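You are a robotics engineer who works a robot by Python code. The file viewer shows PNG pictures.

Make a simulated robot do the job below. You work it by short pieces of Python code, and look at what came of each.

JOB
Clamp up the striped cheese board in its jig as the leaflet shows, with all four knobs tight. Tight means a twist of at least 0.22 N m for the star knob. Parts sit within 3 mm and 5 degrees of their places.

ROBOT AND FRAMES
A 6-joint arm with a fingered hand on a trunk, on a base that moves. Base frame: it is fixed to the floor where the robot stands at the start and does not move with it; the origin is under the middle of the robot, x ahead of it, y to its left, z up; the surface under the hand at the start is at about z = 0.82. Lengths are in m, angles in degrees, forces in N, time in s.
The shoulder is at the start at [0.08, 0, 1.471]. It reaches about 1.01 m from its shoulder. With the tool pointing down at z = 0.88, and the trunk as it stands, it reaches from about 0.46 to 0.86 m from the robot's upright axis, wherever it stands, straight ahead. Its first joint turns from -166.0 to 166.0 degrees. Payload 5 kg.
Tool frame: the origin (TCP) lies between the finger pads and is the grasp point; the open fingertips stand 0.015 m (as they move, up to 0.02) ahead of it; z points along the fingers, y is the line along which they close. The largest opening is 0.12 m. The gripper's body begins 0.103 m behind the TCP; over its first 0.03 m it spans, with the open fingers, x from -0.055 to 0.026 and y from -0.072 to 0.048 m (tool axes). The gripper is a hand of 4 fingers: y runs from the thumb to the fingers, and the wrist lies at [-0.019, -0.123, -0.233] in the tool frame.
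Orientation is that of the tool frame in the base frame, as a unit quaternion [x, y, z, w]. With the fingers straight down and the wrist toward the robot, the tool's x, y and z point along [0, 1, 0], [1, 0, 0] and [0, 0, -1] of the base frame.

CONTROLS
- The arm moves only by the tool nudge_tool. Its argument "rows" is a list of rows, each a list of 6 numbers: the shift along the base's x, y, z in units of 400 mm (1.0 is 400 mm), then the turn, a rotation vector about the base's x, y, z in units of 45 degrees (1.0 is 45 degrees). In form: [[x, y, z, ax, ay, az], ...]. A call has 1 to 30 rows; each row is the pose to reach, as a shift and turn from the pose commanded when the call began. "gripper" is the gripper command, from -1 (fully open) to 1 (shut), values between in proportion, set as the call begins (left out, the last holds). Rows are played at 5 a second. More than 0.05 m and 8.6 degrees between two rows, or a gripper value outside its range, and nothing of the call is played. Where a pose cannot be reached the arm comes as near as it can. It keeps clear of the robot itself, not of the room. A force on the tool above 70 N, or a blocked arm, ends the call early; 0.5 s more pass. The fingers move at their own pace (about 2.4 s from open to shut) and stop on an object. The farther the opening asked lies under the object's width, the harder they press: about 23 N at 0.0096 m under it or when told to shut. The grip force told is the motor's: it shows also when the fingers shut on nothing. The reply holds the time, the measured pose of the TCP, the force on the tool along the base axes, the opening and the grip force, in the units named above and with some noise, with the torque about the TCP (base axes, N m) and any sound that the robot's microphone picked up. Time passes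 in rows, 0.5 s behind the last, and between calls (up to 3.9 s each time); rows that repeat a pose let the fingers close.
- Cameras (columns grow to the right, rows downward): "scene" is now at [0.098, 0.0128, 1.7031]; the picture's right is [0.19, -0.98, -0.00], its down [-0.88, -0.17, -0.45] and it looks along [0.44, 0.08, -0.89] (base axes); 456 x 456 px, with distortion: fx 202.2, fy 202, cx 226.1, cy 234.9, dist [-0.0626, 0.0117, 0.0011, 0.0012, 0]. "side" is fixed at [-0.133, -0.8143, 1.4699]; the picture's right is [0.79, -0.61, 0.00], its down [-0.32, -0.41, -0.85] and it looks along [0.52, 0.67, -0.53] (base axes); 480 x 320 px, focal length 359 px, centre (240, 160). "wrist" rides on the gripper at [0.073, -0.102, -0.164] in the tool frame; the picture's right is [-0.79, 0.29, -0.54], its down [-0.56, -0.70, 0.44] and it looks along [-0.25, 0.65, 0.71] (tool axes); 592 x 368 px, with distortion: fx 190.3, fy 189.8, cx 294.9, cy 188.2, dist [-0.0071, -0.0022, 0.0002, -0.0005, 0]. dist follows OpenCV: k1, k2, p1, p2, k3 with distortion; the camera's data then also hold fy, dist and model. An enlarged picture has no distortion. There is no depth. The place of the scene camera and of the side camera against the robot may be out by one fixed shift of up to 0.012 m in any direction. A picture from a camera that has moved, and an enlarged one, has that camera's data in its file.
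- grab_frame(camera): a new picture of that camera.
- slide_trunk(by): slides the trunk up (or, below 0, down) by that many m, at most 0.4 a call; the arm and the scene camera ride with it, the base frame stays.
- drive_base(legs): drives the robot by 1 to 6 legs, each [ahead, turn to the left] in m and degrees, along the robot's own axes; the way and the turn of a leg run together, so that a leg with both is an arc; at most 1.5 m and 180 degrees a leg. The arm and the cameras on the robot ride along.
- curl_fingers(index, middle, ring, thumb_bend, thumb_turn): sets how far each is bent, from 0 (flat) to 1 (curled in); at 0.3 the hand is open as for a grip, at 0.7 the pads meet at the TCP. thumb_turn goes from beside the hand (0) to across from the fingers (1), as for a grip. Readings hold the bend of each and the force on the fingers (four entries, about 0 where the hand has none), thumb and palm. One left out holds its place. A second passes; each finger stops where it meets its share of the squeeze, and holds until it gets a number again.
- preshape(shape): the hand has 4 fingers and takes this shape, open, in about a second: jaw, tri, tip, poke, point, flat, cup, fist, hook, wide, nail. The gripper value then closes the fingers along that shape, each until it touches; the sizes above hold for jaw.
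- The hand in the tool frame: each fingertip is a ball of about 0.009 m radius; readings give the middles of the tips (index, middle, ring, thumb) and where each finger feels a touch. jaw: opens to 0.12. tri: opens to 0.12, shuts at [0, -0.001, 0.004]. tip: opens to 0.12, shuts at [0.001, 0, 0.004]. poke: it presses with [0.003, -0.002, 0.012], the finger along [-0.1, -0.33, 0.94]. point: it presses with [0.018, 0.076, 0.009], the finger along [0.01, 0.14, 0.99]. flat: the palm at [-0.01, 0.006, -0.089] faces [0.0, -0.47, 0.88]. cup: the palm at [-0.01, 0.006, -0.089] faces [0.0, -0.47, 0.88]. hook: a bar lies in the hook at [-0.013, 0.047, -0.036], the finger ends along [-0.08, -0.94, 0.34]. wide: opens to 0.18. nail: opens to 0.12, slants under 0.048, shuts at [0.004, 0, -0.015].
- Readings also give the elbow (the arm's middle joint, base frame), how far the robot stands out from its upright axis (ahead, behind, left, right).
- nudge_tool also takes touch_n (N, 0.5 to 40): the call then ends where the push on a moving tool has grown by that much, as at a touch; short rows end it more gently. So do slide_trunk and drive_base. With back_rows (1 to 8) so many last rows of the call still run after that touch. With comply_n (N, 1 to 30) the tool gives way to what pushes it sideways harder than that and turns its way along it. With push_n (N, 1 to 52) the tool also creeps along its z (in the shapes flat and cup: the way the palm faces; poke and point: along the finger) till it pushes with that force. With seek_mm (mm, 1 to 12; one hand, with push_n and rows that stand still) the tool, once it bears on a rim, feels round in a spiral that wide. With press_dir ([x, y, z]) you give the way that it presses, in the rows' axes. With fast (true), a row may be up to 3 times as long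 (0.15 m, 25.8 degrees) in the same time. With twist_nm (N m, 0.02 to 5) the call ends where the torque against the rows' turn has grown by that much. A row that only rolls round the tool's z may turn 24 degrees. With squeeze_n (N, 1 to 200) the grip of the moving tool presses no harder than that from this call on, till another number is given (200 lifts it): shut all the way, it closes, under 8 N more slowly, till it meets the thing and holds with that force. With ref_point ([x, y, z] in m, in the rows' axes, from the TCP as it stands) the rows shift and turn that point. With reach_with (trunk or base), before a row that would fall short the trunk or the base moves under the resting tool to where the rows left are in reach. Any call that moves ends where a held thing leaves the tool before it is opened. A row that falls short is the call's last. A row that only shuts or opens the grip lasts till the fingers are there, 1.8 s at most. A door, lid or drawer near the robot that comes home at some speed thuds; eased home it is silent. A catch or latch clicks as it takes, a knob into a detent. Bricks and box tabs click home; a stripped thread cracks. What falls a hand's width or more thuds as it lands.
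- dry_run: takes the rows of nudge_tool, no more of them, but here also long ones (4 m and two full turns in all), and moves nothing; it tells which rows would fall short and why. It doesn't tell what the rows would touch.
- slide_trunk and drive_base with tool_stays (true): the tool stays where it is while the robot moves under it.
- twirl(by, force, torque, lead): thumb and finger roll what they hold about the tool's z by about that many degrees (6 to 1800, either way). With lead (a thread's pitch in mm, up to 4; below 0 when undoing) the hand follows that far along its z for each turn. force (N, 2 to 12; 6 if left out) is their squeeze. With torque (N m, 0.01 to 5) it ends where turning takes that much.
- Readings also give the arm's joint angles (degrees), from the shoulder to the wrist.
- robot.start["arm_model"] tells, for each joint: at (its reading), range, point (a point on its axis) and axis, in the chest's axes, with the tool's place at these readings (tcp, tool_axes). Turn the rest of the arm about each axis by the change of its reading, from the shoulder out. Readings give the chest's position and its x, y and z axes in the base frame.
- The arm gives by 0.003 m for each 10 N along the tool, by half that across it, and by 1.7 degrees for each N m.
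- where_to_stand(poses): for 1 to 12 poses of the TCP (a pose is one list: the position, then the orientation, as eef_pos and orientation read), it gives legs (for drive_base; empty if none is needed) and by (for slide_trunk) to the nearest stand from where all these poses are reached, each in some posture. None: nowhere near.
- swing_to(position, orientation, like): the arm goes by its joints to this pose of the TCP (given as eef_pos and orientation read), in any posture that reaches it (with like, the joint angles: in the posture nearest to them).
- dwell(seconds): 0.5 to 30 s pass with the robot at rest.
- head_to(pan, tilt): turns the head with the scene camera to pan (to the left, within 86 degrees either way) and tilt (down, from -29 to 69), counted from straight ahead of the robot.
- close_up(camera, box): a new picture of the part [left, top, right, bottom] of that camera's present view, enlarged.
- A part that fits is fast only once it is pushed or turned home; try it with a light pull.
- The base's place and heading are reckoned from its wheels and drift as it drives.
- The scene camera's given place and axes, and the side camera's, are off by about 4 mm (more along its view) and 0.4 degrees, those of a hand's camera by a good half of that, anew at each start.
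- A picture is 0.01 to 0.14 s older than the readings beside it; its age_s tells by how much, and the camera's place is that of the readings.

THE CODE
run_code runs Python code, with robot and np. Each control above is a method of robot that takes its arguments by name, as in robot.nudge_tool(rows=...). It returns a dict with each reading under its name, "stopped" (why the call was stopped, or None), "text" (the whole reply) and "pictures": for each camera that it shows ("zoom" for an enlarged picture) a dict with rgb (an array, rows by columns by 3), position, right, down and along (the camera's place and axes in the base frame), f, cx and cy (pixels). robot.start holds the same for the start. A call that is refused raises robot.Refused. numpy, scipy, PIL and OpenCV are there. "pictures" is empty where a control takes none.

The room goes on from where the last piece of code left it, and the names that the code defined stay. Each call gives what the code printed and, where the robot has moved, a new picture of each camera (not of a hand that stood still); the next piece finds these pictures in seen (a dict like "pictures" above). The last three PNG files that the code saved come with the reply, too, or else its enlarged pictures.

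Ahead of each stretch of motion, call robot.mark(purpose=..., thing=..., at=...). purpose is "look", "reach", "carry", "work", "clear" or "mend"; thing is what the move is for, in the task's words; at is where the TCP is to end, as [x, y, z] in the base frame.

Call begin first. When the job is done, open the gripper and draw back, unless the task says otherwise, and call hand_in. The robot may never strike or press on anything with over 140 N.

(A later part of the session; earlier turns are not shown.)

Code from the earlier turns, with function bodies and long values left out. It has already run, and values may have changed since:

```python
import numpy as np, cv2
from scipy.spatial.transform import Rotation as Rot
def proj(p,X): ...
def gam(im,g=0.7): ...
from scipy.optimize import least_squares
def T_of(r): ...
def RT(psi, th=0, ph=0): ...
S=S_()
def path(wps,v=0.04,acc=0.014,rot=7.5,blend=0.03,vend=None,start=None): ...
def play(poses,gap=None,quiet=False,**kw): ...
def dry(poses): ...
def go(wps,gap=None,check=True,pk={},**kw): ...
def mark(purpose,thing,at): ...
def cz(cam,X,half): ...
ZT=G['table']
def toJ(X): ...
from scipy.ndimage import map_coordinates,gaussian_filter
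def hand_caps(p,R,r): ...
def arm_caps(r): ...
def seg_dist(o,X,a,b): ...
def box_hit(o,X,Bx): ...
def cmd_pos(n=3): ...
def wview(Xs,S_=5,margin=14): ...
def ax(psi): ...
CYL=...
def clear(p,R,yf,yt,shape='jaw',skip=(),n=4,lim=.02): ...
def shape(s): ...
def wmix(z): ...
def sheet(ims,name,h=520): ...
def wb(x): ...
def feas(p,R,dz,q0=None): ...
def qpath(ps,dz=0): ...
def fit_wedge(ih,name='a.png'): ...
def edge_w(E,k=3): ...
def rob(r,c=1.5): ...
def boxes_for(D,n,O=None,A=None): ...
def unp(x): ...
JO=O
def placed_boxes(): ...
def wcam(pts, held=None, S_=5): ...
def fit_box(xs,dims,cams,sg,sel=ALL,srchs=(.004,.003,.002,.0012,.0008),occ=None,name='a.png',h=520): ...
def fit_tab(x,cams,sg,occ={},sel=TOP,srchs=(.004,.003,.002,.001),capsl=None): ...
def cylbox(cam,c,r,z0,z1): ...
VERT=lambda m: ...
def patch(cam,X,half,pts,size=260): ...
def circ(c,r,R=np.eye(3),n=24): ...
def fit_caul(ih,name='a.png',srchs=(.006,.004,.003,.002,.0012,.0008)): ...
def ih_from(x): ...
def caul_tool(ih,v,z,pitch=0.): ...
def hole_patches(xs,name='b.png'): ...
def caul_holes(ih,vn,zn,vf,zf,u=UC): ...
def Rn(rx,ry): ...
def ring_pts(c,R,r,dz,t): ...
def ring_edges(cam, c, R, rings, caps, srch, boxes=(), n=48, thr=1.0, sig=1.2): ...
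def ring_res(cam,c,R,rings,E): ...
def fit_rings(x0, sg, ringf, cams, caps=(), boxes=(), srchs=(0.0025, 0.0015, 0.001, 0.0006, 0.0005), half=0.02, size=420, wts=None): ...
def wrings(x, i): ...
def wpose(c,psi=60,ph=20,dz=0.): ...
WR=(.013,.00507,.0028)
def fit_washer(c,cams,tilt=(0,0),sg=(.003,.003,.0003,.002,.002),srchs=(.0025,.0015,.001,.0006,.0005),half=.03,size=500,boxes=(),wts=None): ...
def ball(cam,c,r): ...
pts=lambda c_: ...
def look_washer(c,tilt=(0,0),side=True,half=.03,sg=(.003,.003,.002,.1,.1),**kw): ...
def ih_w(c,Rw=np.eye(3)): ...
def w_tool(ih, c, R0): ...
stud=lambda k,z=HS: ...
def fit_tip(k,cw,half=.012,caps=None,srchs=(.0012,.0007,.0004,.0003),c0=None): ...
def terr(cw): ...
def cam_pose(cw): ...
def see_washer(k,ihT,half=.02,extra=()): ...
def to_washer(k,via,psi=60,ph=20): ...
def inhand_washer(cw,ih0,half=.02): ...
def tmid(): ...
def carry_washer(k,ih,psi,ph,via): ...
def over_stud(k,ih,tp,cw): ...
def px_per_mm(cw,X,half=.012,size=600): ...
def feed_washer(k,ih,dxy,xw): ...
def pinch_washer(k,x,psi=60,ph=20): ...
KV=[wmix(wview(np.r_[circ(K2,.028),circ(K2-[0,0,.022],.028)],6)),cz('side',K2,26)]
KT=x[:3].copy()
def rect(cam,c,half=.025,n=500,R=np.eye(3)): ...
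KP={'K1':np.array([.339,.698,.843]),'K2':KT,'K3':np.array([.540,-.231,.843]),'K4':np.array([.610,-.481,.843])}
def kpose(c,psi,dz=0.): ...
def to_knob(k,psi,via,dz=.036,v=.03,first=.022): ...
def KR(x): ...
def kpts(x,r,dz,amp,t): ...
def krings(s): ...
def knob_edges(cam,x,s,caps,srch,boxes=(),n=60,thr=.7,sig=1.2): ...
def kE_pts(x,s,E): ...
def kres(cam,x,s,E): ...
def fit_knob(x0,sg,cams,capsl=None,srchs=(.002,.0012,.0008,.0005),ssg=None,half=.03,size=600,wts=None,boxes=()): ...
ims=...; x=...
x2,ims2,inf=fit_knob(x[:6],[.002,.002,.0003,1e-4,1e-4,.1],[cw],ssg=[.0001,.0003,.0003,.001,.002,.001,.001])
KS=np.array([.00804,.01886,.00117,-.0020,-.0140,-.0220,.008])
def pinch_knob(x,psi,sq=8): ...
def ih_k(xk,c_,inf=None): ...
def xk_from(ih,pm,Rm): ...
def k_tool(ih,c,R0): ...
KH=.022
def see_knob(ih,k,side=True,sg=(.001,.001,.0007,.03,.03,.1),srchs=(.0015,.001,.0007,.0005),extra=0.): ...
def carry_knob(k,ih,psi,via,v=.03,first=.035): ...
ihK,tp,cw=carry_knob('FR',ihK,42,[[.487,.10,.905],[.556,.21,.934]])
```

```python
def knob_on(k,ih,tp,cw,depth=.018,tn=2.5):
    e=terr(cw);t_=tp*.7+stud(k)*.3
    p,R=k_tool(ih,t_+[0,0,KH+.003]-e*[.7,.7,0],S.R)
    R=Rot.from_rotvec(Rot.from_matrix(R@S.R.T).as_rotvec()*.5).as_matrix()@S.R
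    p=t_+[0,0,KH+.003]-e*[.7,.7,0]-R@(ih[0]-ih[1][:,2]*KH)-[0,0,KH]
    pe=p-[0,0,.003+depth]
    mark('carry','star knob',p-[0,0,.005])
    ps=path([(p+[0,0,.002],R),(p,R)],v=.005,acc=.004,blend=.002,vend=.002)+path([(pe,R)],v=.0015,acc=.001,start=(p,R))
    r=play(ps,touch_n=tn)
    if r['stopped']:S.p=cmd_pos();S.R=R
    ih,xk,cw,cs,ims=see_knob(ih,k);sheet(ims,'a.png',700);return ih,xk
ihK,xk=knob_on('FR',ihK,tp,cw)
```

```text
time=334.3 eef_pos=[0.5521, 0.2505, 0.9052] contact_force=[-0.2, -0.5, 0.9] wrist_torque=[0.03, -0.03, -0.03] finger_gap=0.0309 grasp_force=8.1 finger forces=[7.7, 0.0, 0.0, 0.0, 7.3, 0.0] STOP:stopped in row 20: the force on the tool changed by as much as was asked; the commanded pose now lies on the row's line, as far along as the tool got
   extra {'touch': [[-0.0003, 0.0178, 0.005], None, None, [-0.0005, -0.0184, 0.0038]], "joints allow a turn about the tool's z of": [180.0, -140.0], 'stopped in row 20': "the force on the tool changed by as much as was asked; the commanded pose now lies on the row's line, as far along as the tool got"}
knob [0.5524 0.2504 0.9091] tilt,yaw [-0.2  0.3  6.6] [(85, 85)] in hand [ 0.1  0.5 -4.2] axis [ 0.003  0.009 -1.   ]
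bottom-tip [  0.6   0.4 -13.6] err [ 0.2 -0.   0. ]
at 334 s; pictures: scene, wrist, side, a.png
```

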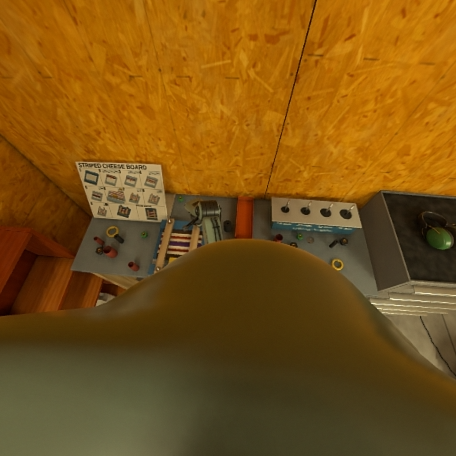

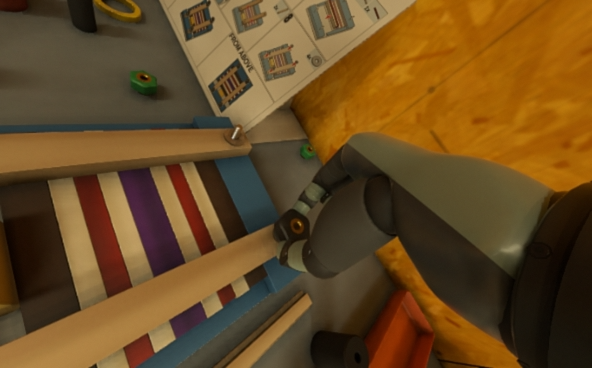

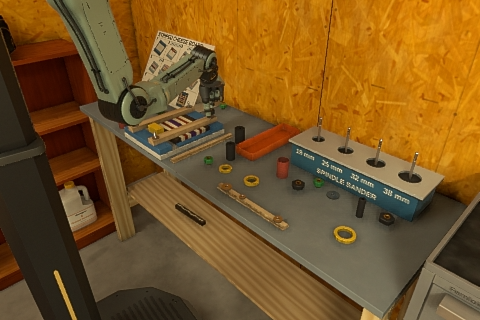

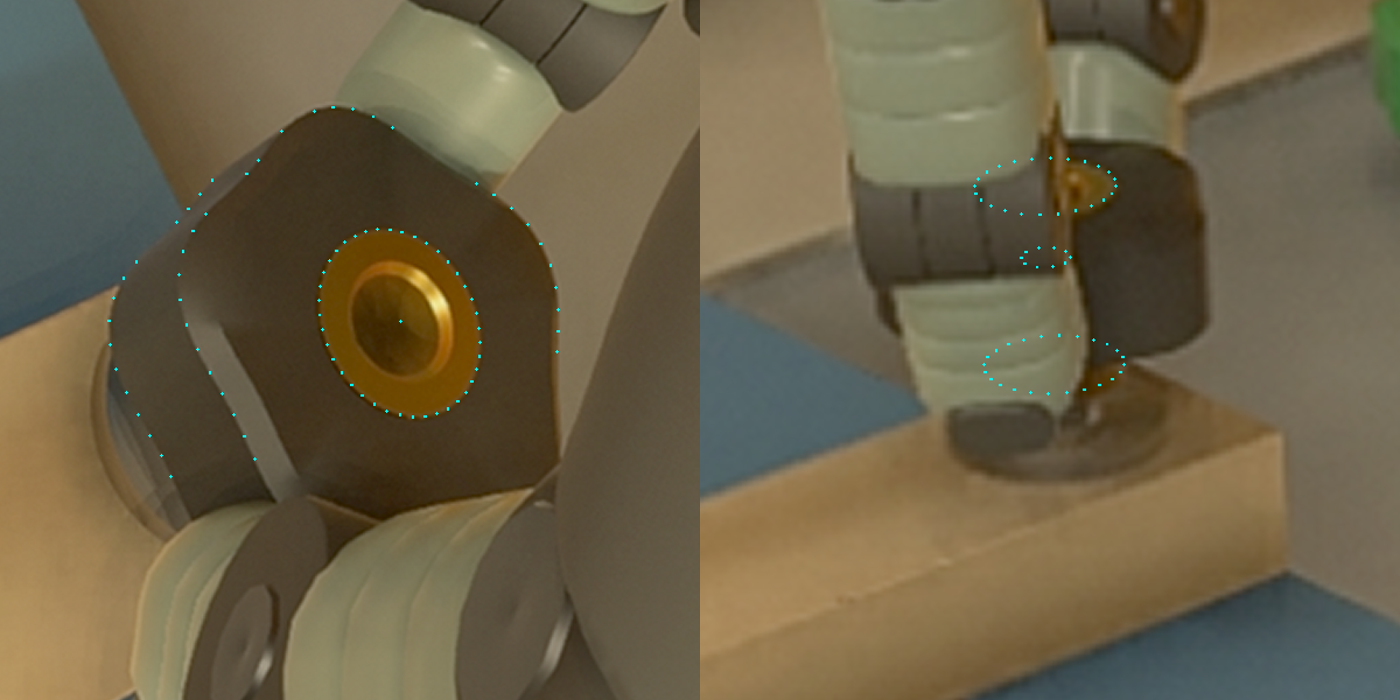

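```python
mark('work','star knob',S.p-[0,0,.00125])
r=robot.twirl(by=360,force=6,torque=.3,lead=1.25);S.r=r;print(r['text'])
p0=S.p.copy();S.p=cmd_pos();print((S.p-p0)*1000,np.degrees(Rot.from_matrix(T_of(r)[1]@S.R.T).as_rotvec()))
def knob_at(k,z0,side=True):
    c=np.r_[stud(k)[:2]+[.0005,.0004],z0];cw=wmix(wview(circ(c,.035),6));best=None
    for a in range(0,72,12):
        xk,ims,inf=fit_knob(np.r_[c,0,0,np.radians(a)],[.0007,.0007,.002,.01,.01,.2],[cw],srchs=(.0018,.001,.0007,.0005))
        if best is None or inf[0][0]>best[2][0][0]:best=(xk,ims,inf)
    xk,ims,inf=best;cs=cz('side',c-[0,0,.015],26)
    ims.append(patch(cs,c-[0,0,.015],.035,np.r_[circ(xk[:3],.008),circ(xk[:3]-[0,0,KH],.008)],600));sheet(ims,'a.png',700)
    print('knob',((xk[:3]-stud(k))*1000).round(1),'bottom z',round((xk[2]-KH-JO[2])*1000,2),'tilt,yaw',np.degrees(xk[3:]).round(1),inf);return xk
xk=knob_at('FR',xk[2]-.001)
```

```text
time: 354.8
eef_pos: [0.5525, 0.2488, 0.9032]
orientation: [0.408, 0.913, 0.002, 0.0]
contact_force: [-0.2, -0.1, -0.4]
wrist_torque: [-0.01, 0.01, 0.0]
finger_gap: 0.0353
grasp_force: 0.0
shape: tip
bend: [0.57, 0.95, 0.97, 0.61, 1.0]
finger forces: [0.0, 0.0, 0.0, 0.0, 0.0, 0.0]
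fingertips: [[0.0099, 0.0273, 0.005], [-0.0122, -0.0028, -0.0597], [-0.0328, -0.0076, -0.0688], [-0.0098, -0.028, 0.0037]]
joint angles: [-21.2, 5.9, 0.0, 95.0, 13.5, -66.2, -22.2]
elbow: [0.1525, 0.0282, 1.1121]
trunk travel left (down, up): [-0.79, 0.05]
robot x, y, heading: [0.0015, -0.0003, 0.1]
stands out: [0.62, 0.296, 0.338, 0.338]
chest position: [-0.0009, -0.0006, 1.5104]
chest axes: [[1.0, -0.0001, 0.0], [0.0001, 1.0, -0.0001], [0.0, 0.0001, 1.0]]
head pan, tilt: [10.8, 63.1]
fingers rolled: 361.0
strokes: 10
[ 0.0833  0.125  -1.1667] [-0.118   0.0378 -0.1577]
knob [1.  0.4 6.5] bottom z 46.83 tilt,yaw [-0.3  0.3  4.3] [(92, 101)]
at 355 s; pictures: scene, wrist, side, a.png
```

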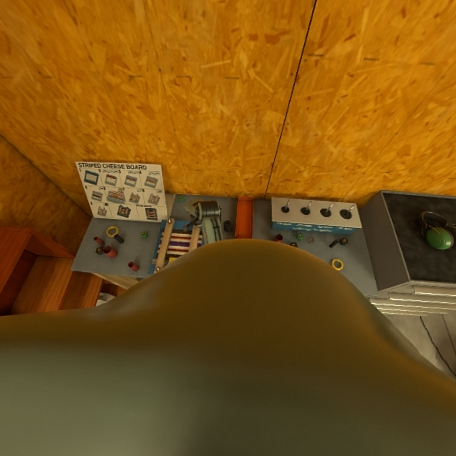

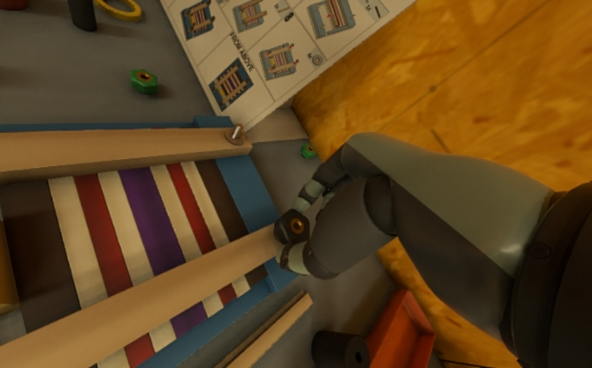

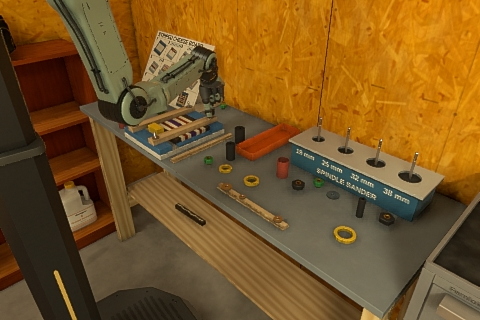

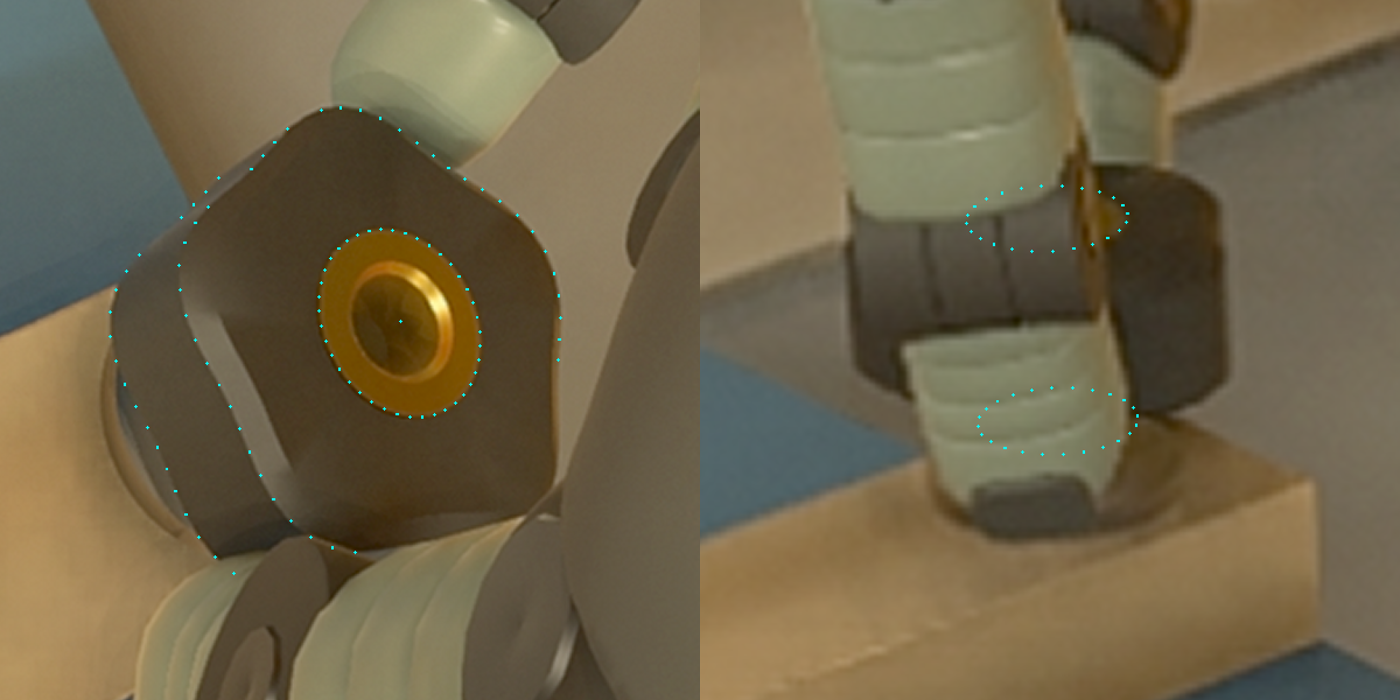

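```python
def spin(by,k,force=6,torque=.3,lead=1.25):
    mark('work','star knob',S.p-[0,0,lead*by/360e3])
    r=robot.twirl(by=by,force=force,torque=torque,lead=lead);S.r=r
    skip=('shape','bend','elbow','trunk','robot x','stands','chest','head','joint')
    print(' | '.join(l for l in r['text'].split('\n') if not l.startswith(skip)))
    p0=S.p.copy();S.p=cmd_pos();dr=np.degrees(Rot.from_matrix(T_of(r)[1]@S.R.T).as_rotvec());print('cmd moved',((S.p-p0)*1000).round(2),'rot',dr.round(2))
    if np.linalg.norm(dr)>1.: S.R=Rot.from_euler('z',dr[2],degrees=True).as_matrix()@S.R
    return r
r=spin(1080,'FR')
xk=knob_at('FR',S.p[2]+.004)
```

```text
time: 413.7 | eef_pos: [0.5531, 0.2513, 0.901] | orientation: [0.439, 0.898, 0.006, -0.004] | contact_force: [0.5, 0.5, -0.6] | mean force: [0.11, -0.2, -0.05] | wrist_torque: [0.03, -0.01, 0.0] | finger_gap: 0.0458 | grasp_force: 0.0 | finger forces: [0.1, 0.1, 0.1, 0.0, 0.1, 0.1] | fingertips: [[0.0, 0.0325, 0.0056], [-0.0103, -0.0039, -0.0562], [-0.0331, -0.0083, -0.0659], [0.0007, -0.033, 0.0032]] | fingers rolled: 801.0 | strokes: 21 | stopped: the twist at the wrist rose to the torque asked for
cmd moved [ 0.5   1.5  -2.83] rot [ 0.49  0.28 -4.1 ]
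knob [1.2 0.6 3.6] bottom z 43.85 tilt,yaw [ -0.1   0.4 -18.9] [(92, 94)]
at 414 s; pictures: scene, wrist, side, a.png
```

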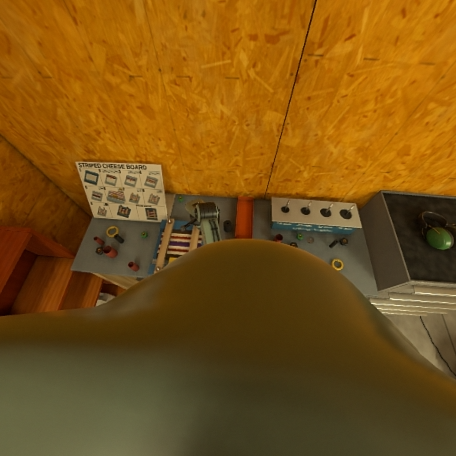

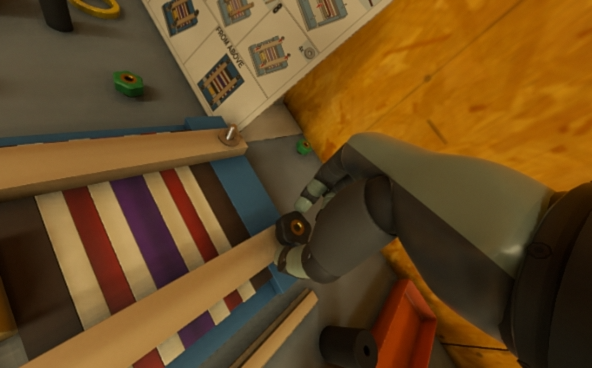

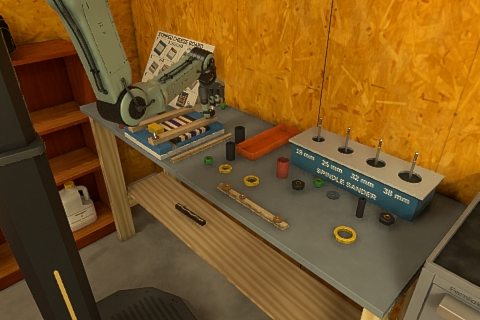

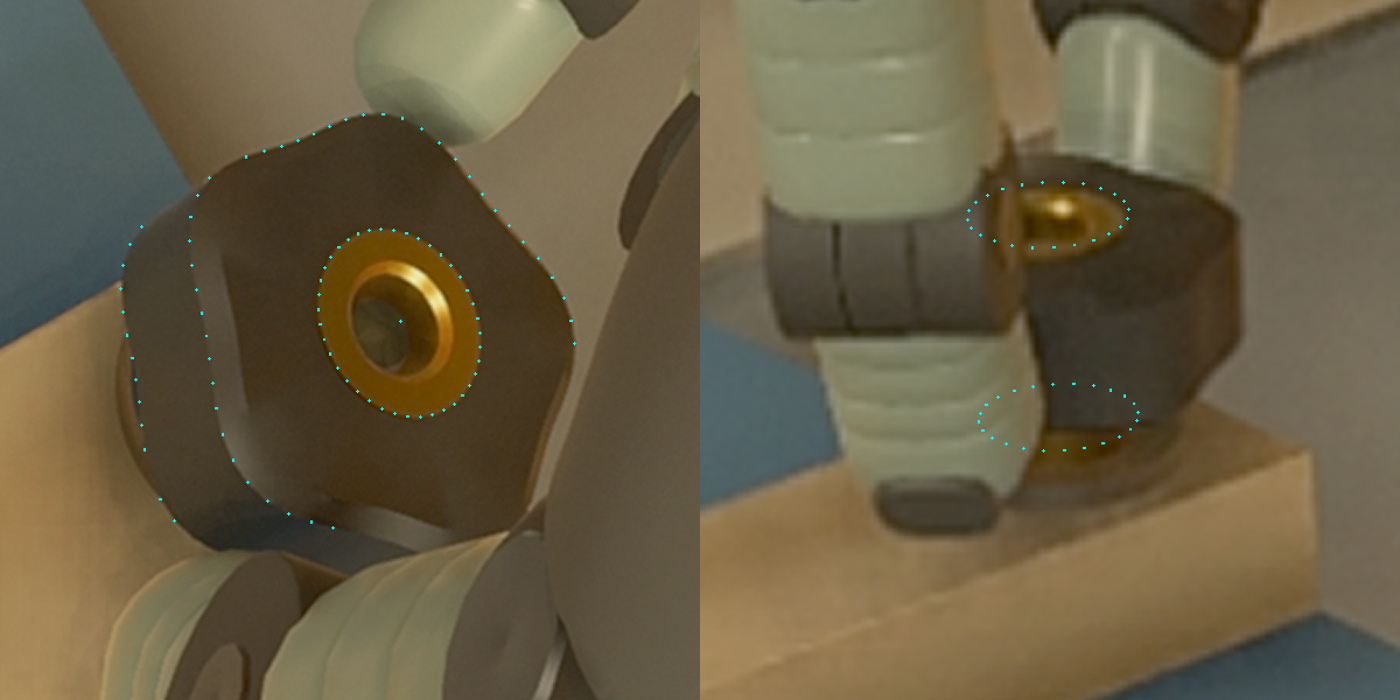

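```python
def avg_zoom(cam,X,half,n=6):
    zs=[cz(cam,X,half) for _ in range(n)];z=dict(zs[0]);z['rgb']=np.mean([q['rgb'].astype(float) for q in zs],0).round().astype(np.uint8);z.pop('sm',None);return z
c=stud('FR',.044);cs=avg_zoom('side',c,26)
ims=[patch(cs,c,.022,c[None]+[0,0,1],800)]
ims.append(patch(cs,c,.022,np.r_[circ(np.r_[xk[:2],JO[2]+.042],.013,n=40),circ(np.r_[xk[:2],JO[2]+.042],.008,n=30)],800))
sheet(ims,'a.png',800)
ims=[]
for k in('NL','NR','FL'):
    c_=avg_zoom('side',stud(k,.044),26)
    x,im_,inf=fit_rings(np.r_[stud(k,.042),0,0,WR],[.0004,.0004,.002,1e-4,1e-4,1e-5,1e-5,1e-5],lambda x,i:[(x[5],0,'all'),(x[5],-x[7],'near')],[c_],srchs=(.0015,.001,.0006),size=500)
    print(k,(toJ(x[:3])*1000).round(1),inf);ims+=im_
sheet(ims,'b.png',500)
```

```text
NL [-214.8   68.2   42.7] [(37, 44)]
NR [-214.5  -68.    42.9] [(66, 70)]
FL [28.7 68.1 42.5] [(61, 69)]
at 414 s; pictures: a.png, b.png
```

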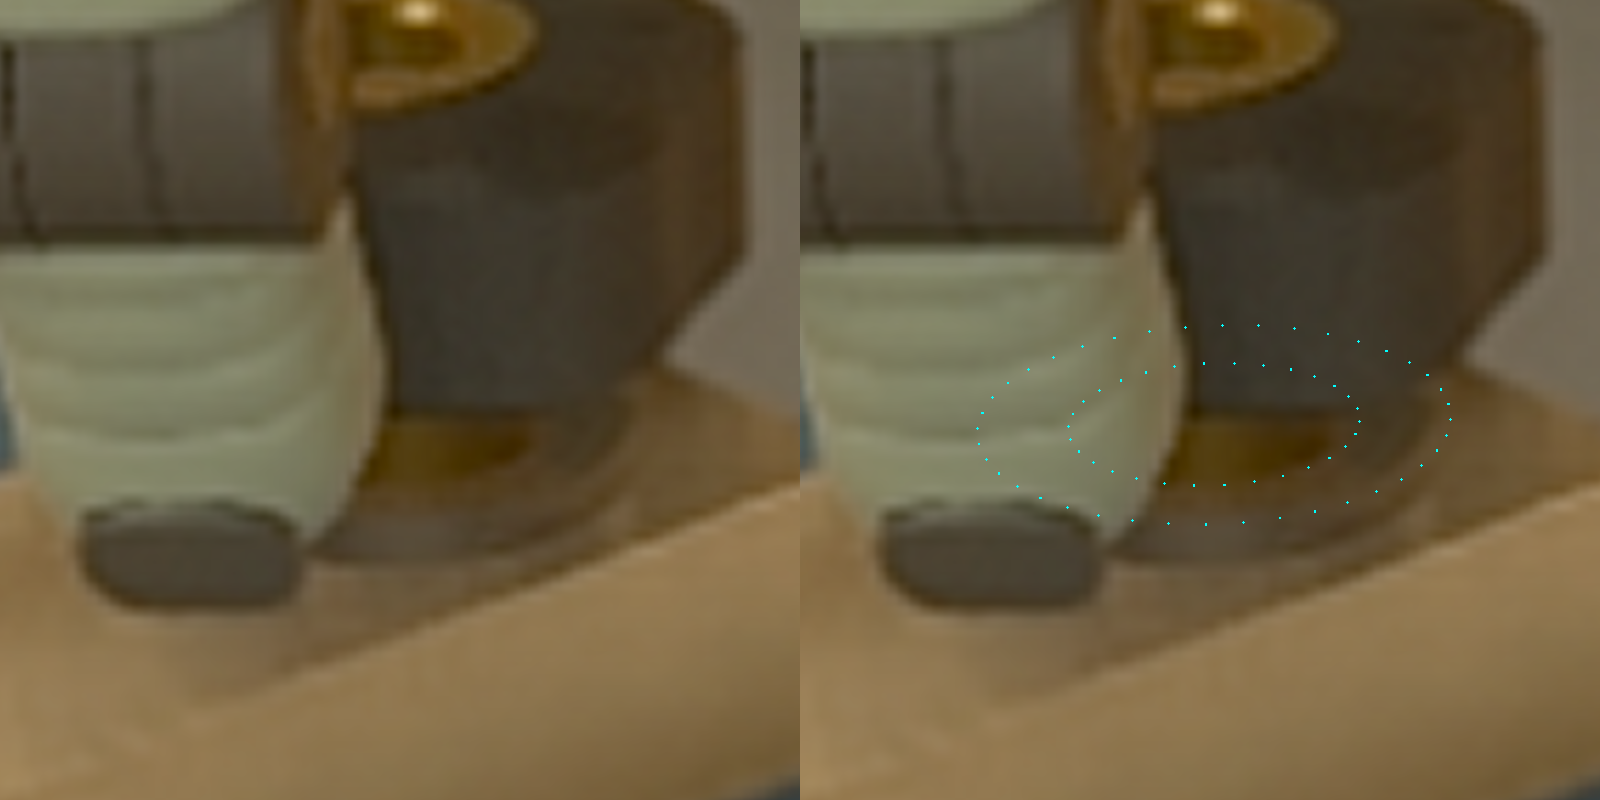

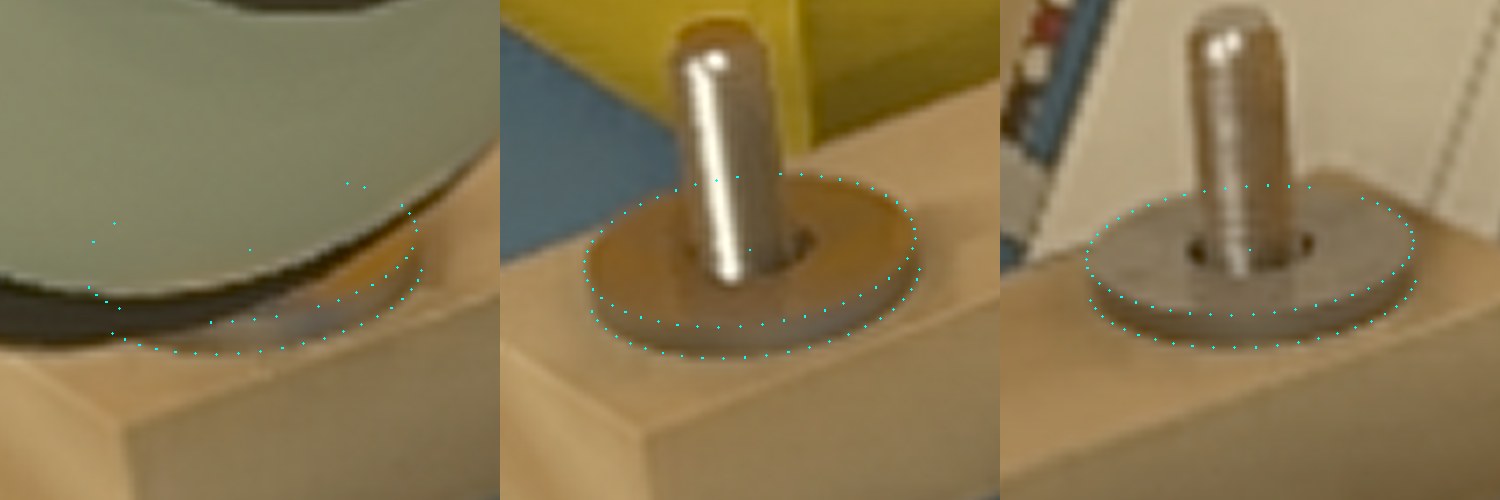

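```python
yaw0=xk[5]
mark('work','star knob',S.p)
Rz_=lambda a:Rot.from_euler('z',a,degrees=True).as_matrix()
r=play([(S.p,S.R)],gap=0.,squeeze_n=15)
R0=S.R.copy();p0=S.p.copy()
r=play([(p0,Rz_(-a)@R0) for a in np.arange(1,16)*1.],twist_nm=.3)
print(r['text'])
S.p=cmd_pos()
xk=knob_at('FR',S.p[2]+.004);print('turned',np.degrees(xk[5]-yaw0))
```

```text
time=414.8 eef_pos=[0.5533, 0.2515, 0.9009] contact_force=[0.8, -0.9, -0.3] wrist_torque=[-0.03, 0.01, 0.01] finger_gap=0.0354 grasp_force=7.1 finger forces=[5.9, 0.0, 0.0, 0.1, 6.0, 0.0] 
   extra {'mean force': [0.18, 0.05, -0.09], 'touch': [[-0.0009, 0.0181, 0.0048], None, None, [-0.0004, -0.0209, 0.0036]], "joints allow a turn about the tool's z of": [170.0, -130.0]}
time=420.2 eef_pos=[0.5523, 0.2521, 0.9007] contact_force=[0.3, 2.1, -0.5] wrist_torque=[0.05, 0.01, 0.16] finger_gap=0.033 grasp_force=14.8 finger forces=[13.1, 0.1, 0.0, 0.0, 12.7, 0.0] 
   extra {'touch': [[0.0025, 0.0173, 0.005], None, None, [-0.001, -0.0203, 0.0031]], "joints allow a turn about the tool's z of": [160.0, -150.0]}
time: 420.2
eef_pos: [0.5523, 0.2521, 0.9007]
orientation: [0.547, 0.837, 0.005, -0.005]
contact_force: [0.3, 2.1, -0.5]
wrist_torque: [0.05, 0.01, 0.16]
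finger_gap: 0.033
grasp_force: 14.8
shape: tip
bend: [0.6, 1.0, 1.0, 0.58, 1.0]
finger forces: [13.1, 0.1, 0.0, 0.0, 12.7, 0.0]
fingertips: [[0.0009, 0.0247, 0.0049], [-0.0117, -0.0035, -0.0691], [-0.033, -0.0054, -0.0777], [0.0003, -0.0272, 0.0029]]
touch: [[0.0025, 0.0173, 0.005], -, -, [-0.001, -0.0203, 0.0031]]
joint angles: [-26.3, 4.3, 0.0, 96.4, -1.1, -63.5, 3.1]
elbow: [0.1437, 0.0315, 1.1093]
joints allow a turn about the tool's z of: [160.0, -150.0]
trunk travel left (down, up): [-0.79, 0.05]
robot x, y, heading: [0.0015, -0.0002, 0.1]
stands out: [0.614, 0.296, 0.338, 0.338]
chest position: [-0.0002, 0.0002, 1.5124]
chest axes: [[1.0, -0.0002, 0.0], [0.0002, 1.0, -0.0004], [0.0, 0.0004, 1.0]]
head pan, tilt: [10.8, 63.1]
knob [0.7 0.1 3.8] bottom z 44.06 tilt,yaw [  0.1   0.4 -19.8] [(68, 71)]
turned -0.8674286817599858
at 420 s; pictures: scene, wrist, side, a.png
```

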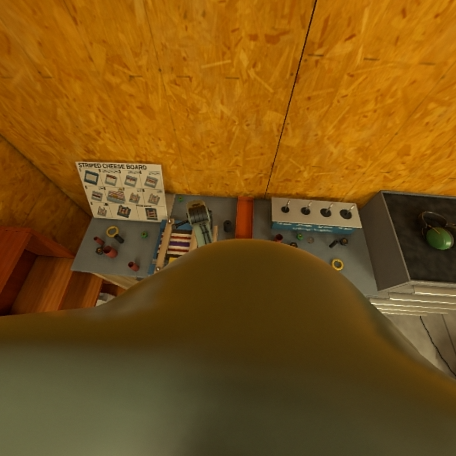

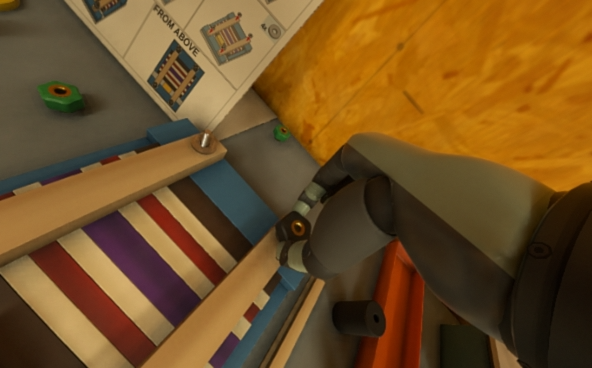

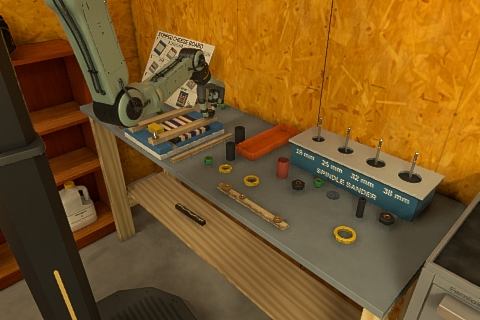

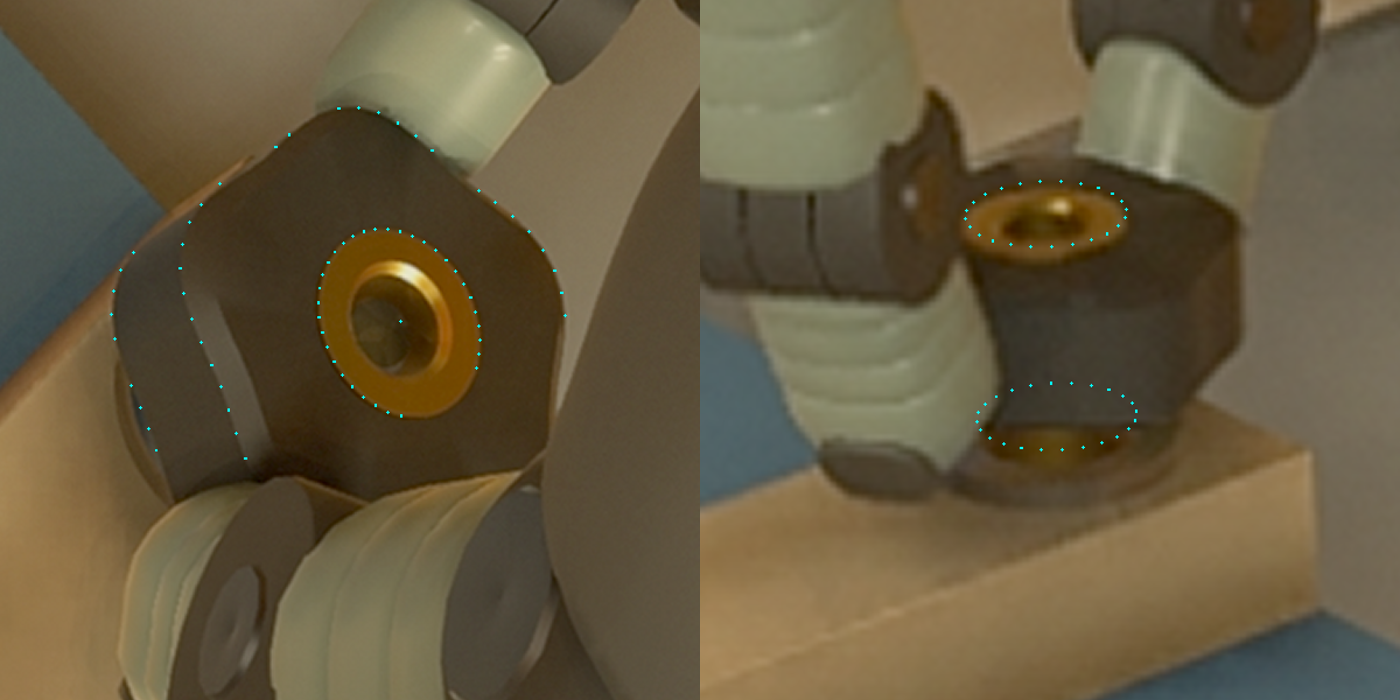

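```python
yaw0=xk[5]
mark('work','star knob',S.p)
R0=S.R.copy();p0=S.p.copy()
r=play([(p0,R0),(p0,R0)],gap=0.,squeeze_n=200);print(r['wrist_torque'])
r=play([(p0,Rz_(-a)@R0) for a in np.arange(1,9)*1.5],twist_nm=.2)
print(r['text'])
S.p=cmd_pos()
xk=knob_at('FR',S.p[2]+.004);print('turned',np.degrees(xk[5]-yaw0))
```

```text
time=420.9 eef_pos=[0.5523, 0.2519, 0.9009] contact_force=[-0.6, 3.5, -0.3] wrist_torque=[0.01, -0.02, 0.22] finger_gap=0.031 grasp_force=23.2 finger forces=[20.8, 0.1, 0.0, 0.1, 19.9, 0.1] 
   extra {'mean force': [-0.13, 2.12, 0.06], 'touch': [[0.0008, 0.0183, 0.005], None, None, [-0.0012, -0.0194, 0.0032]], "joints allow a turn about the tool's z of": [160.0, -150.0]}
[0.01, -0.02, 0.22]
time=423.6 eef_pos=[0.5525, 0.252, 0.9008] contact_force=[-0.2, 0.0, 1.1] wrist_torque=[0.01, -0.04, 0.37] finger_gap=0.0297 grasp_force=22.8 finger forces=[22.4, 0.0, 0.1, 0.1, 21.9, 0.0] 
   extra {'touch': [[0.0014, 0.0167, 0.0048], None, None, [-0.0023, -0.0202, 0.0031]], "joints allow a turn about the tool's z of": [150.0, -160.0]}
time: 423.6
eef_pos: [0.5525, 0.252, 0.9008]
orientation: [0.633, 0.774, 0.007, -0.003]
contact_force: [-0.2, 0.0, 1.1]
wrist_torque: [0.01, -0.04, 0.37]
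finger_gap: 0.0297
grasp_force: 22.8
shape: tip
bend: [0.6, 1.0, 1.0, 0.58, 1.0]
finger forces: [22.4, 0.0, 0.1, 0.1, 21.9, 0.0]
fingertips: [[0.0013, 0.0236, 0.0046], [-0.0117, -0.0035, -0.0691], [-0.033, -0.0054, -0.0777], [-0.0031, -0.0258, 0.0027]]
touch: [[0.0014, 0.0167, 0.0048], -, -, [-0.0023, -0.0202, 0.0031]]
joint angles: [-30.1, 4.2, 0.0, 96.4, -11.7, -65.0, 20.4]
elbow: [0.1391, 0.033, 1.1061]
joints allow a turn about the tool's z of: [150.0, -160.0]
trunk travel left (down, up): [-0.79, 0.05]
robot x, y, heading: [0.0015, -0.0002, 0.1]
stands out: [0.607, 0.296, 0.338, 0.338]
chest position: [-0.0002, -0.0003, 1.5124]
chest axes: [[1.0, -0.0001, -0.0001], [0.0001, 1.0, 0.0], [0.0001, 0.0, 1.0]]
head pan, tilt: [10.8, 63.1]
knob [1.2 0.1 3.8] bottom z 44.06 tilt,yaw [ 0.2  0.3 50.3] [(79, 80)]
turned 70.07878943452707
at 424 s; pictures: scene, wrist, side, a.png
```

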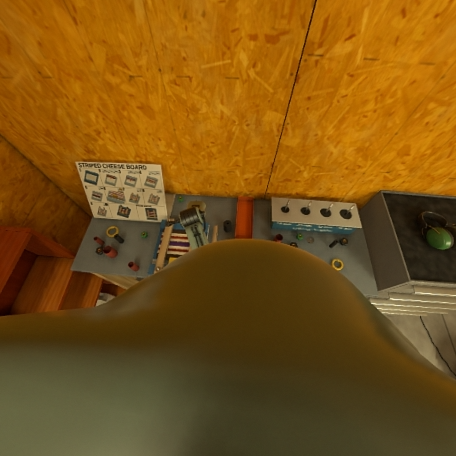

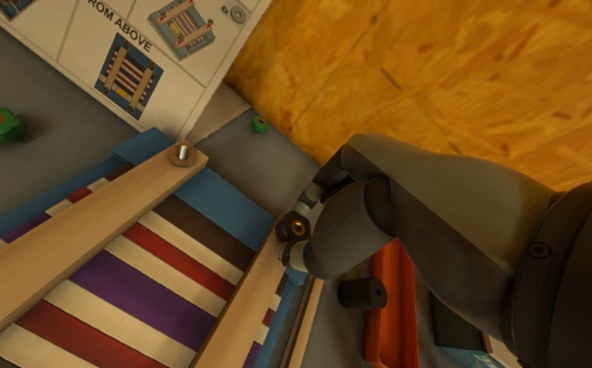

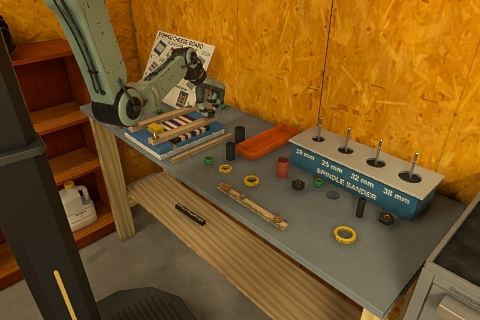

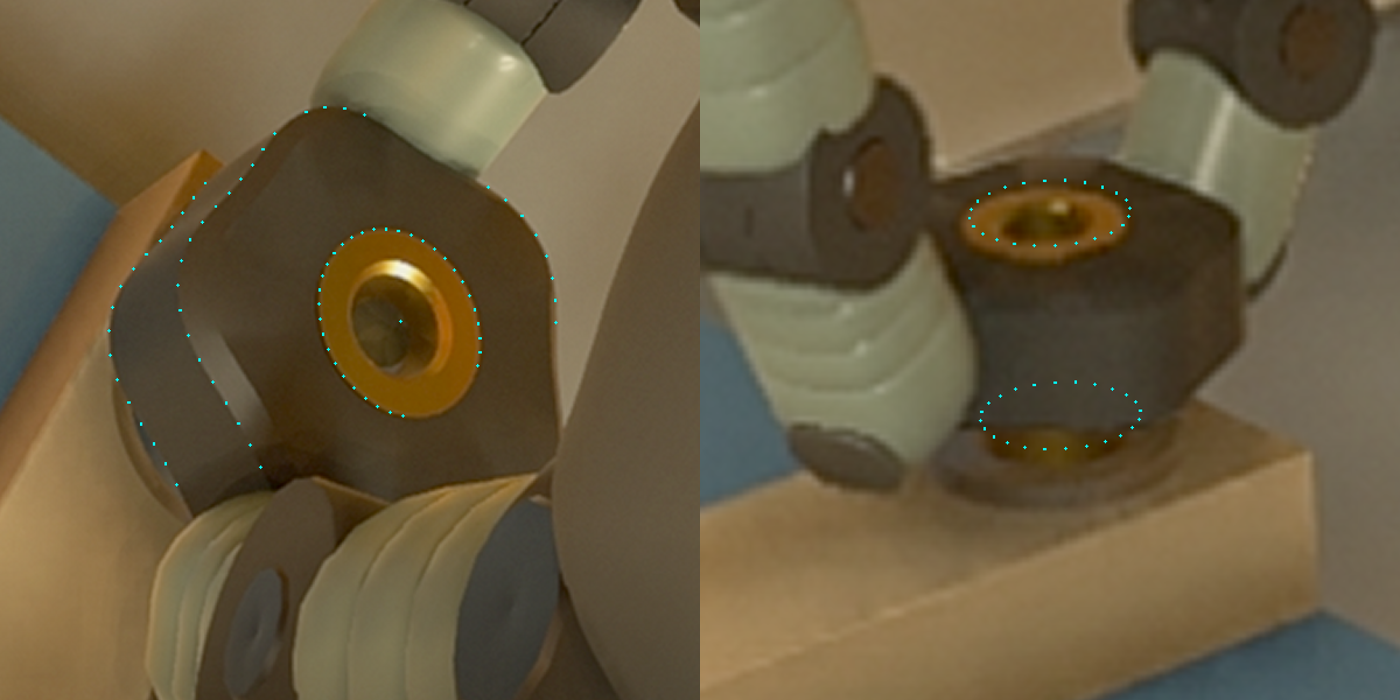

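```python
CYL['kFR']=(stud('FR')[:2],.020,JO[2]+.0655-ZT)
KX={}
def scan_knob(c,cams,sg=(.002,.002,.0004,1e-4,1e-4,.2),capsl=None,wts=None,size=450):
    best=None
    for a in range(0,72,12):
        xk,ims,inf=fit_knob(np.r_[c,0,0,np.radians(a)],list(sg),cams,capsl=capsl,srchs=(.0025,.0015,.001,.0007),size=size,wts=wts)
        sc=sum(i[0] for i in inf)
        if best is None or sc>best[3]:best=(xk,ims,inf,sc)
    return best[:3]
ims=[]
for k,cams in(('K3',['side']),('K4',['side','scene']),('K1',['scene'])):
    cs_=[avg_zoom(c_,KP[k],26 if c_=='side' else 36,3) for c_ in cams]
    xk_,im_,inf=scan_knob(KP[k],cs_,capsl=[[]]*len(cs_));KX[k]=xk_;KP[k]=xk_[:3].copy();ims+=im_
    print(k,xk_[:3].round(4),np.degrees(xk_[5]).round(1)%72,inf)
sheet(ims,'a.png',450)
for k in('K3','K4','K1'):
    y0=np.degrees(KX[k][5])%36
    for psi in y0+36*np.arange(-2,4):
        p,R=kpose(KP[k],psi)
        print(k,round(psi),clear(p,R,.035,-.036,'tip',skip=(k,),n=3),[feas(p,R,dz,[np.degrees(np.arctan2(p[1],p[0]))*-1,10,0,80,0,-60,0]) for dz in(.04,0,-.04)])
for psi in(96,106,116):print(psi,feas(stud('NR',.09),RT(psi),.04),feas(stud('NR',.06),RT(psi),.04))
```

```text
K3 [ 0.5397 -0.2317  0.8429] 40.9 [(126, 132)]
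K4 [ 0.6107 -0.4819  0.8429] 8.2 [(118, 122), (112, 119)]
K1 [0.3405 0.6992 0.843 ] 65.4 [(114, 125)]
K3 -67 [(3.8, 'bench', 'index'), (14.6, 'g3', 'index'), (15.5, 'slv4', 'thumb')] [(array([ 18.,   5.,   0.,  85., -30., -67.,  55.]), np.float64(0.0)), (array([ 18.,   5.,   0.,  93., -28., -73.,  52.]), np.float64(0.0)), (array([ 18.,   5.,   0.,  99., -28., -79.,  49.]), np.float64(0.0))]
K3 -31 [(1.2, 'g3', 'index'), (3.8, 'bench', 'index')] [(array([ 28.,   2.,   0.,  89.,  -2., -54.,   3.]), np.float64(0.0)), (array([ 28.,   1.,   0.,  96.,  -2., -61.,   3.]), np.float64(0.0)), (array([ 28.,   2.,   0., 102.,  -2., -67.,   3.]), np.float64(0.0))]
K3 5 [(3.8, 'bench', 'index'), (13.7, 'g3', 'index')] [(array([ 38.,   7.,   0.,  83.,  27., -64., -49.]), np.float64(0.0)), (array([ 38.,   7.,   0.,  90.,  26., -70., -46.]), np.float64(0.0)), (array([ 38.,   7.,   0.,  96.,  25., -76., -43.]), np.float64(0.0))]
K3 41 [(3.8, 'bench', 'index')] [(array([ 41.,  19.,   0.,  67.,  37., -81., -86.]), np.float64(0.0)), (array([ 41.,  18.,   0.,  75.,  37., -87., -82.]), np.float64(0.0)), (array([ 41.,  18.,   0.,  82.,  37., -93., -78.]), np.float64(0.0))]
K3 77 [(3.8, 'bench', 'index'), (12.6, 'slv4', 'index')] [(array([  38.,   33.,    0.,   43.,   33.,  -93., -118.]), np.float64(0.0)), (array([  38.,   30.,    0.,   55.,   34., -101., -113.]), np.float64(0.0)), (array([  38.,   29.,    0.,   63.,   35., -107., -109.]), np.float64(0.0))]
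K3 113 [(-0.1, 'slv4', 'ring'), (3.8, 'bench', 'index'), (15.8, 'g3', 'thumb')] [(array([  33.,   49.,    0.,   12.,   20.,  -91., -150.]), np.float64(0.0078)), (array([  33.,   44.,    0.,   30.,   21., -105., -146.]), np.float64(0.0)), (array([  33.,   40.,    0.,   45.,   22., -115., -142.]), np.float64(0.0))]
K4 -64 [(-1.1, 'drum4', 'thumb'), (3.8, 'bench', 'index'), (12.2, 'sander', 'index')] [(array([ 40.,  39.,   0.,  32., -23., -39.,  38.]), np.float64(0.0)), (array([ 40.,  35.,   0.,  47., -19., -49.,  33.]), np.float64(0.0)), (array([ 40.,  33.,   0.,  56., -17., -56.,  29.]), np.float64(0.0))]
K4 -28 [(-3.2, 'sander', 'index'), (3.8, 'bench', 'index'), (13.6, 'drum4', 'thumb')] [(array([ 47.,  44.,   0.,  23.,  21., -33., -34.]), np.float64(0.0)), (array([ 47.,  37.,   0.,  42.,  16., -45., -27.]), np.float64(0.0)), (array([ 47.,  35.,   0.,  53.,  14., -54., -24.]), np.float64(0.0))]
K4 8 [(-9.2, 'sander', 'ring'), (3.8, 'bench', 'index')] [(array([ 51.,  50.,   0.,  12.,  43., -43., -85.]), np.float64(0.0317)), (array([ 51.,  53.,   0.,  12.,  41., -49., -82.]), np.float64(0.0159)), (array([ 52.,  56.,   0.,  12.,  40., -54., -80.]), np.float64(0.002))]
K4 44 [(-21.5, 'sander', 'ring'), (3.8, 'bench', 'index')] [(array([  51.,   52.,    0.,   12.,   39.,  -57., -113.]), np.float64(0.0716)), (array([  51.,   55.,    0.,   12.,   39.,  -62., -111.]), np.float64(0.0576)), (array([  51.,   58.,    0.,   12.,   38.,  -67., -108.]), np.float64(0.0451))]
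K4 80 [(-12.5, 'sander', 'ring'), (3.8, 'bench', 'index'), (16.1, 'drum4', 'index')] [(array([  48.,   54.,    0.,   12.,   28.,  -69., -138.]), np.float64(0.1043)), (array([  48.,   57.,    0.,   12.,   28.,  -74., -136.]), np.float64(0.0916)), (array([  48.,   59.,    0.,   12.,   28.,  -78., -135.]), np.float64(0.0802))]
K4 116 [(2.5, 'sander', 'ring'), (3.8, 'bench', 'index'), (7.4, 'drum4', 'index')] [(array([  44.,   55.,    0.,   12.,   12.,  -76., -164.]), np.float64(0.1214)), (array([  44.,   58.,    0.,   12.,   12.,  -81., -164.]), np.float64(0.1093)), (array([  44.,   61.,    0.,   12.,   12.,  -86., -163.]), np.float64(0.0985))]
K1 -43 [(-7.6, 'slv2', 'ring'), (3.8, 'bench', 'index'), (19.1, 'slv1', 'index')] [(array([-77.,  53.,   0.,  12., -31., -66., 129.]), np.float64(0.0957)), (array([-77.,  56.,   0.,  12., -31., -71., 128.]), np.float64(0.0819)), (array([-78.,  58.,   0.,  12., -31., -76., 127.]), np.float64(0.0696))]
K1 -7 [(-5.6, 'slv1', 'index'), (-3.6, 'slv2', 'ring'), (3.8, 'bench', 'index')] [(array([-77.,  51.,   0.,  12., -41., -54., 104.]), np.float64(0.0571)), (array([-78.,  54.,   0.,  12., -40., -59., 102.]), np.float64(0.0415)), (array([-78.,  57.,   0.,  12., -40., -64., 100.]), np.float64(0.0278))]
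K1 29 [(-8.2, 'slv1', 'index'), (3.8, 'bench', 'index'), (11.1, 'slv2', 'ring')] [(array([-75.,  49.,   0.,  12., -41., -37.,  73.]), np.float64(0.0217)), (array([-75.,  53.,   0.,  12., -39., -43.,  70.]), np.float64(0.004)), (array([-75.,  45.,   0.,  35., -31., -56.,  58.]), np.float64(0.0))]
K1 65 [(-7.7, 'slv1', 'ring'), (-2.3, 'slv2', 'thumb'), (3.8, 'bench', 'index')] [(array([-69.,  49.,   0.,  12.,  -5., -23.,   7.]), np.float64(0.009)), (array([-69.,  43.,   0.,  33.,  -3., -38.,   5.]), np.float64(0.0)), (array([-69.,  39.,   0.,  46.,  -2., -48.,   4.]), np.float64(0.0))]
K1 101 [(-14.3, 'slv2', 'thumb'), (-8.2, 'slv1', 'ring'), (3.8, 'bench', 'index')] [(array([-63.,  50.,   0.,  12.,  38., -32., -65.]), np.float64(0.0307)), (array([-63.,  53.,   0.,  12.,  36., -37., -62.]), np.float64(0.0136)), (array([-62.,  52.,   0.,  20.,  32., -47., -56.]), np.float64(0.0))]
K1 137 [(3.8, 'bench', 'index'), (6.0, 'slv1', 'ring'), (9.8, 'slv2', 'thumb')] [(array([-62.,  51.,   0.,  12.,  43., -47., -99.]), np.float64(0.0686)), (array([-61.,  54.,   0.,  12.,  41., -52., -97.]), np.float64(0.0536)), (array([-61.,  57.,   0.,  12.,  40., -57., -94.]), np.float64(0.0403))]
96 (array([-22., -13.,   0., 119.,  35., -93., -68.]), np.float64(0.0)) (array([-22., -14.,   0., 114.,  35., -89., -71.]), np.float64(0.0))
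106 (array([ -22.,  -10.,    0.,  116.,   37., -100.,  -76.]), np.float64(0.0)) (array([-22., -11.,   0., 112.,  37., -95., -79.]), np.float64(0.0))
116 (array([ -22.,   -7.,    0.,  114.,   39., -105.,  -83.]), np.float64(0.0)) (array([ -22.,   -8.,    0.,  109.,   38., -101.,  -86.]), np.float64(0.0))
at 424 s; pictures: a.png
```

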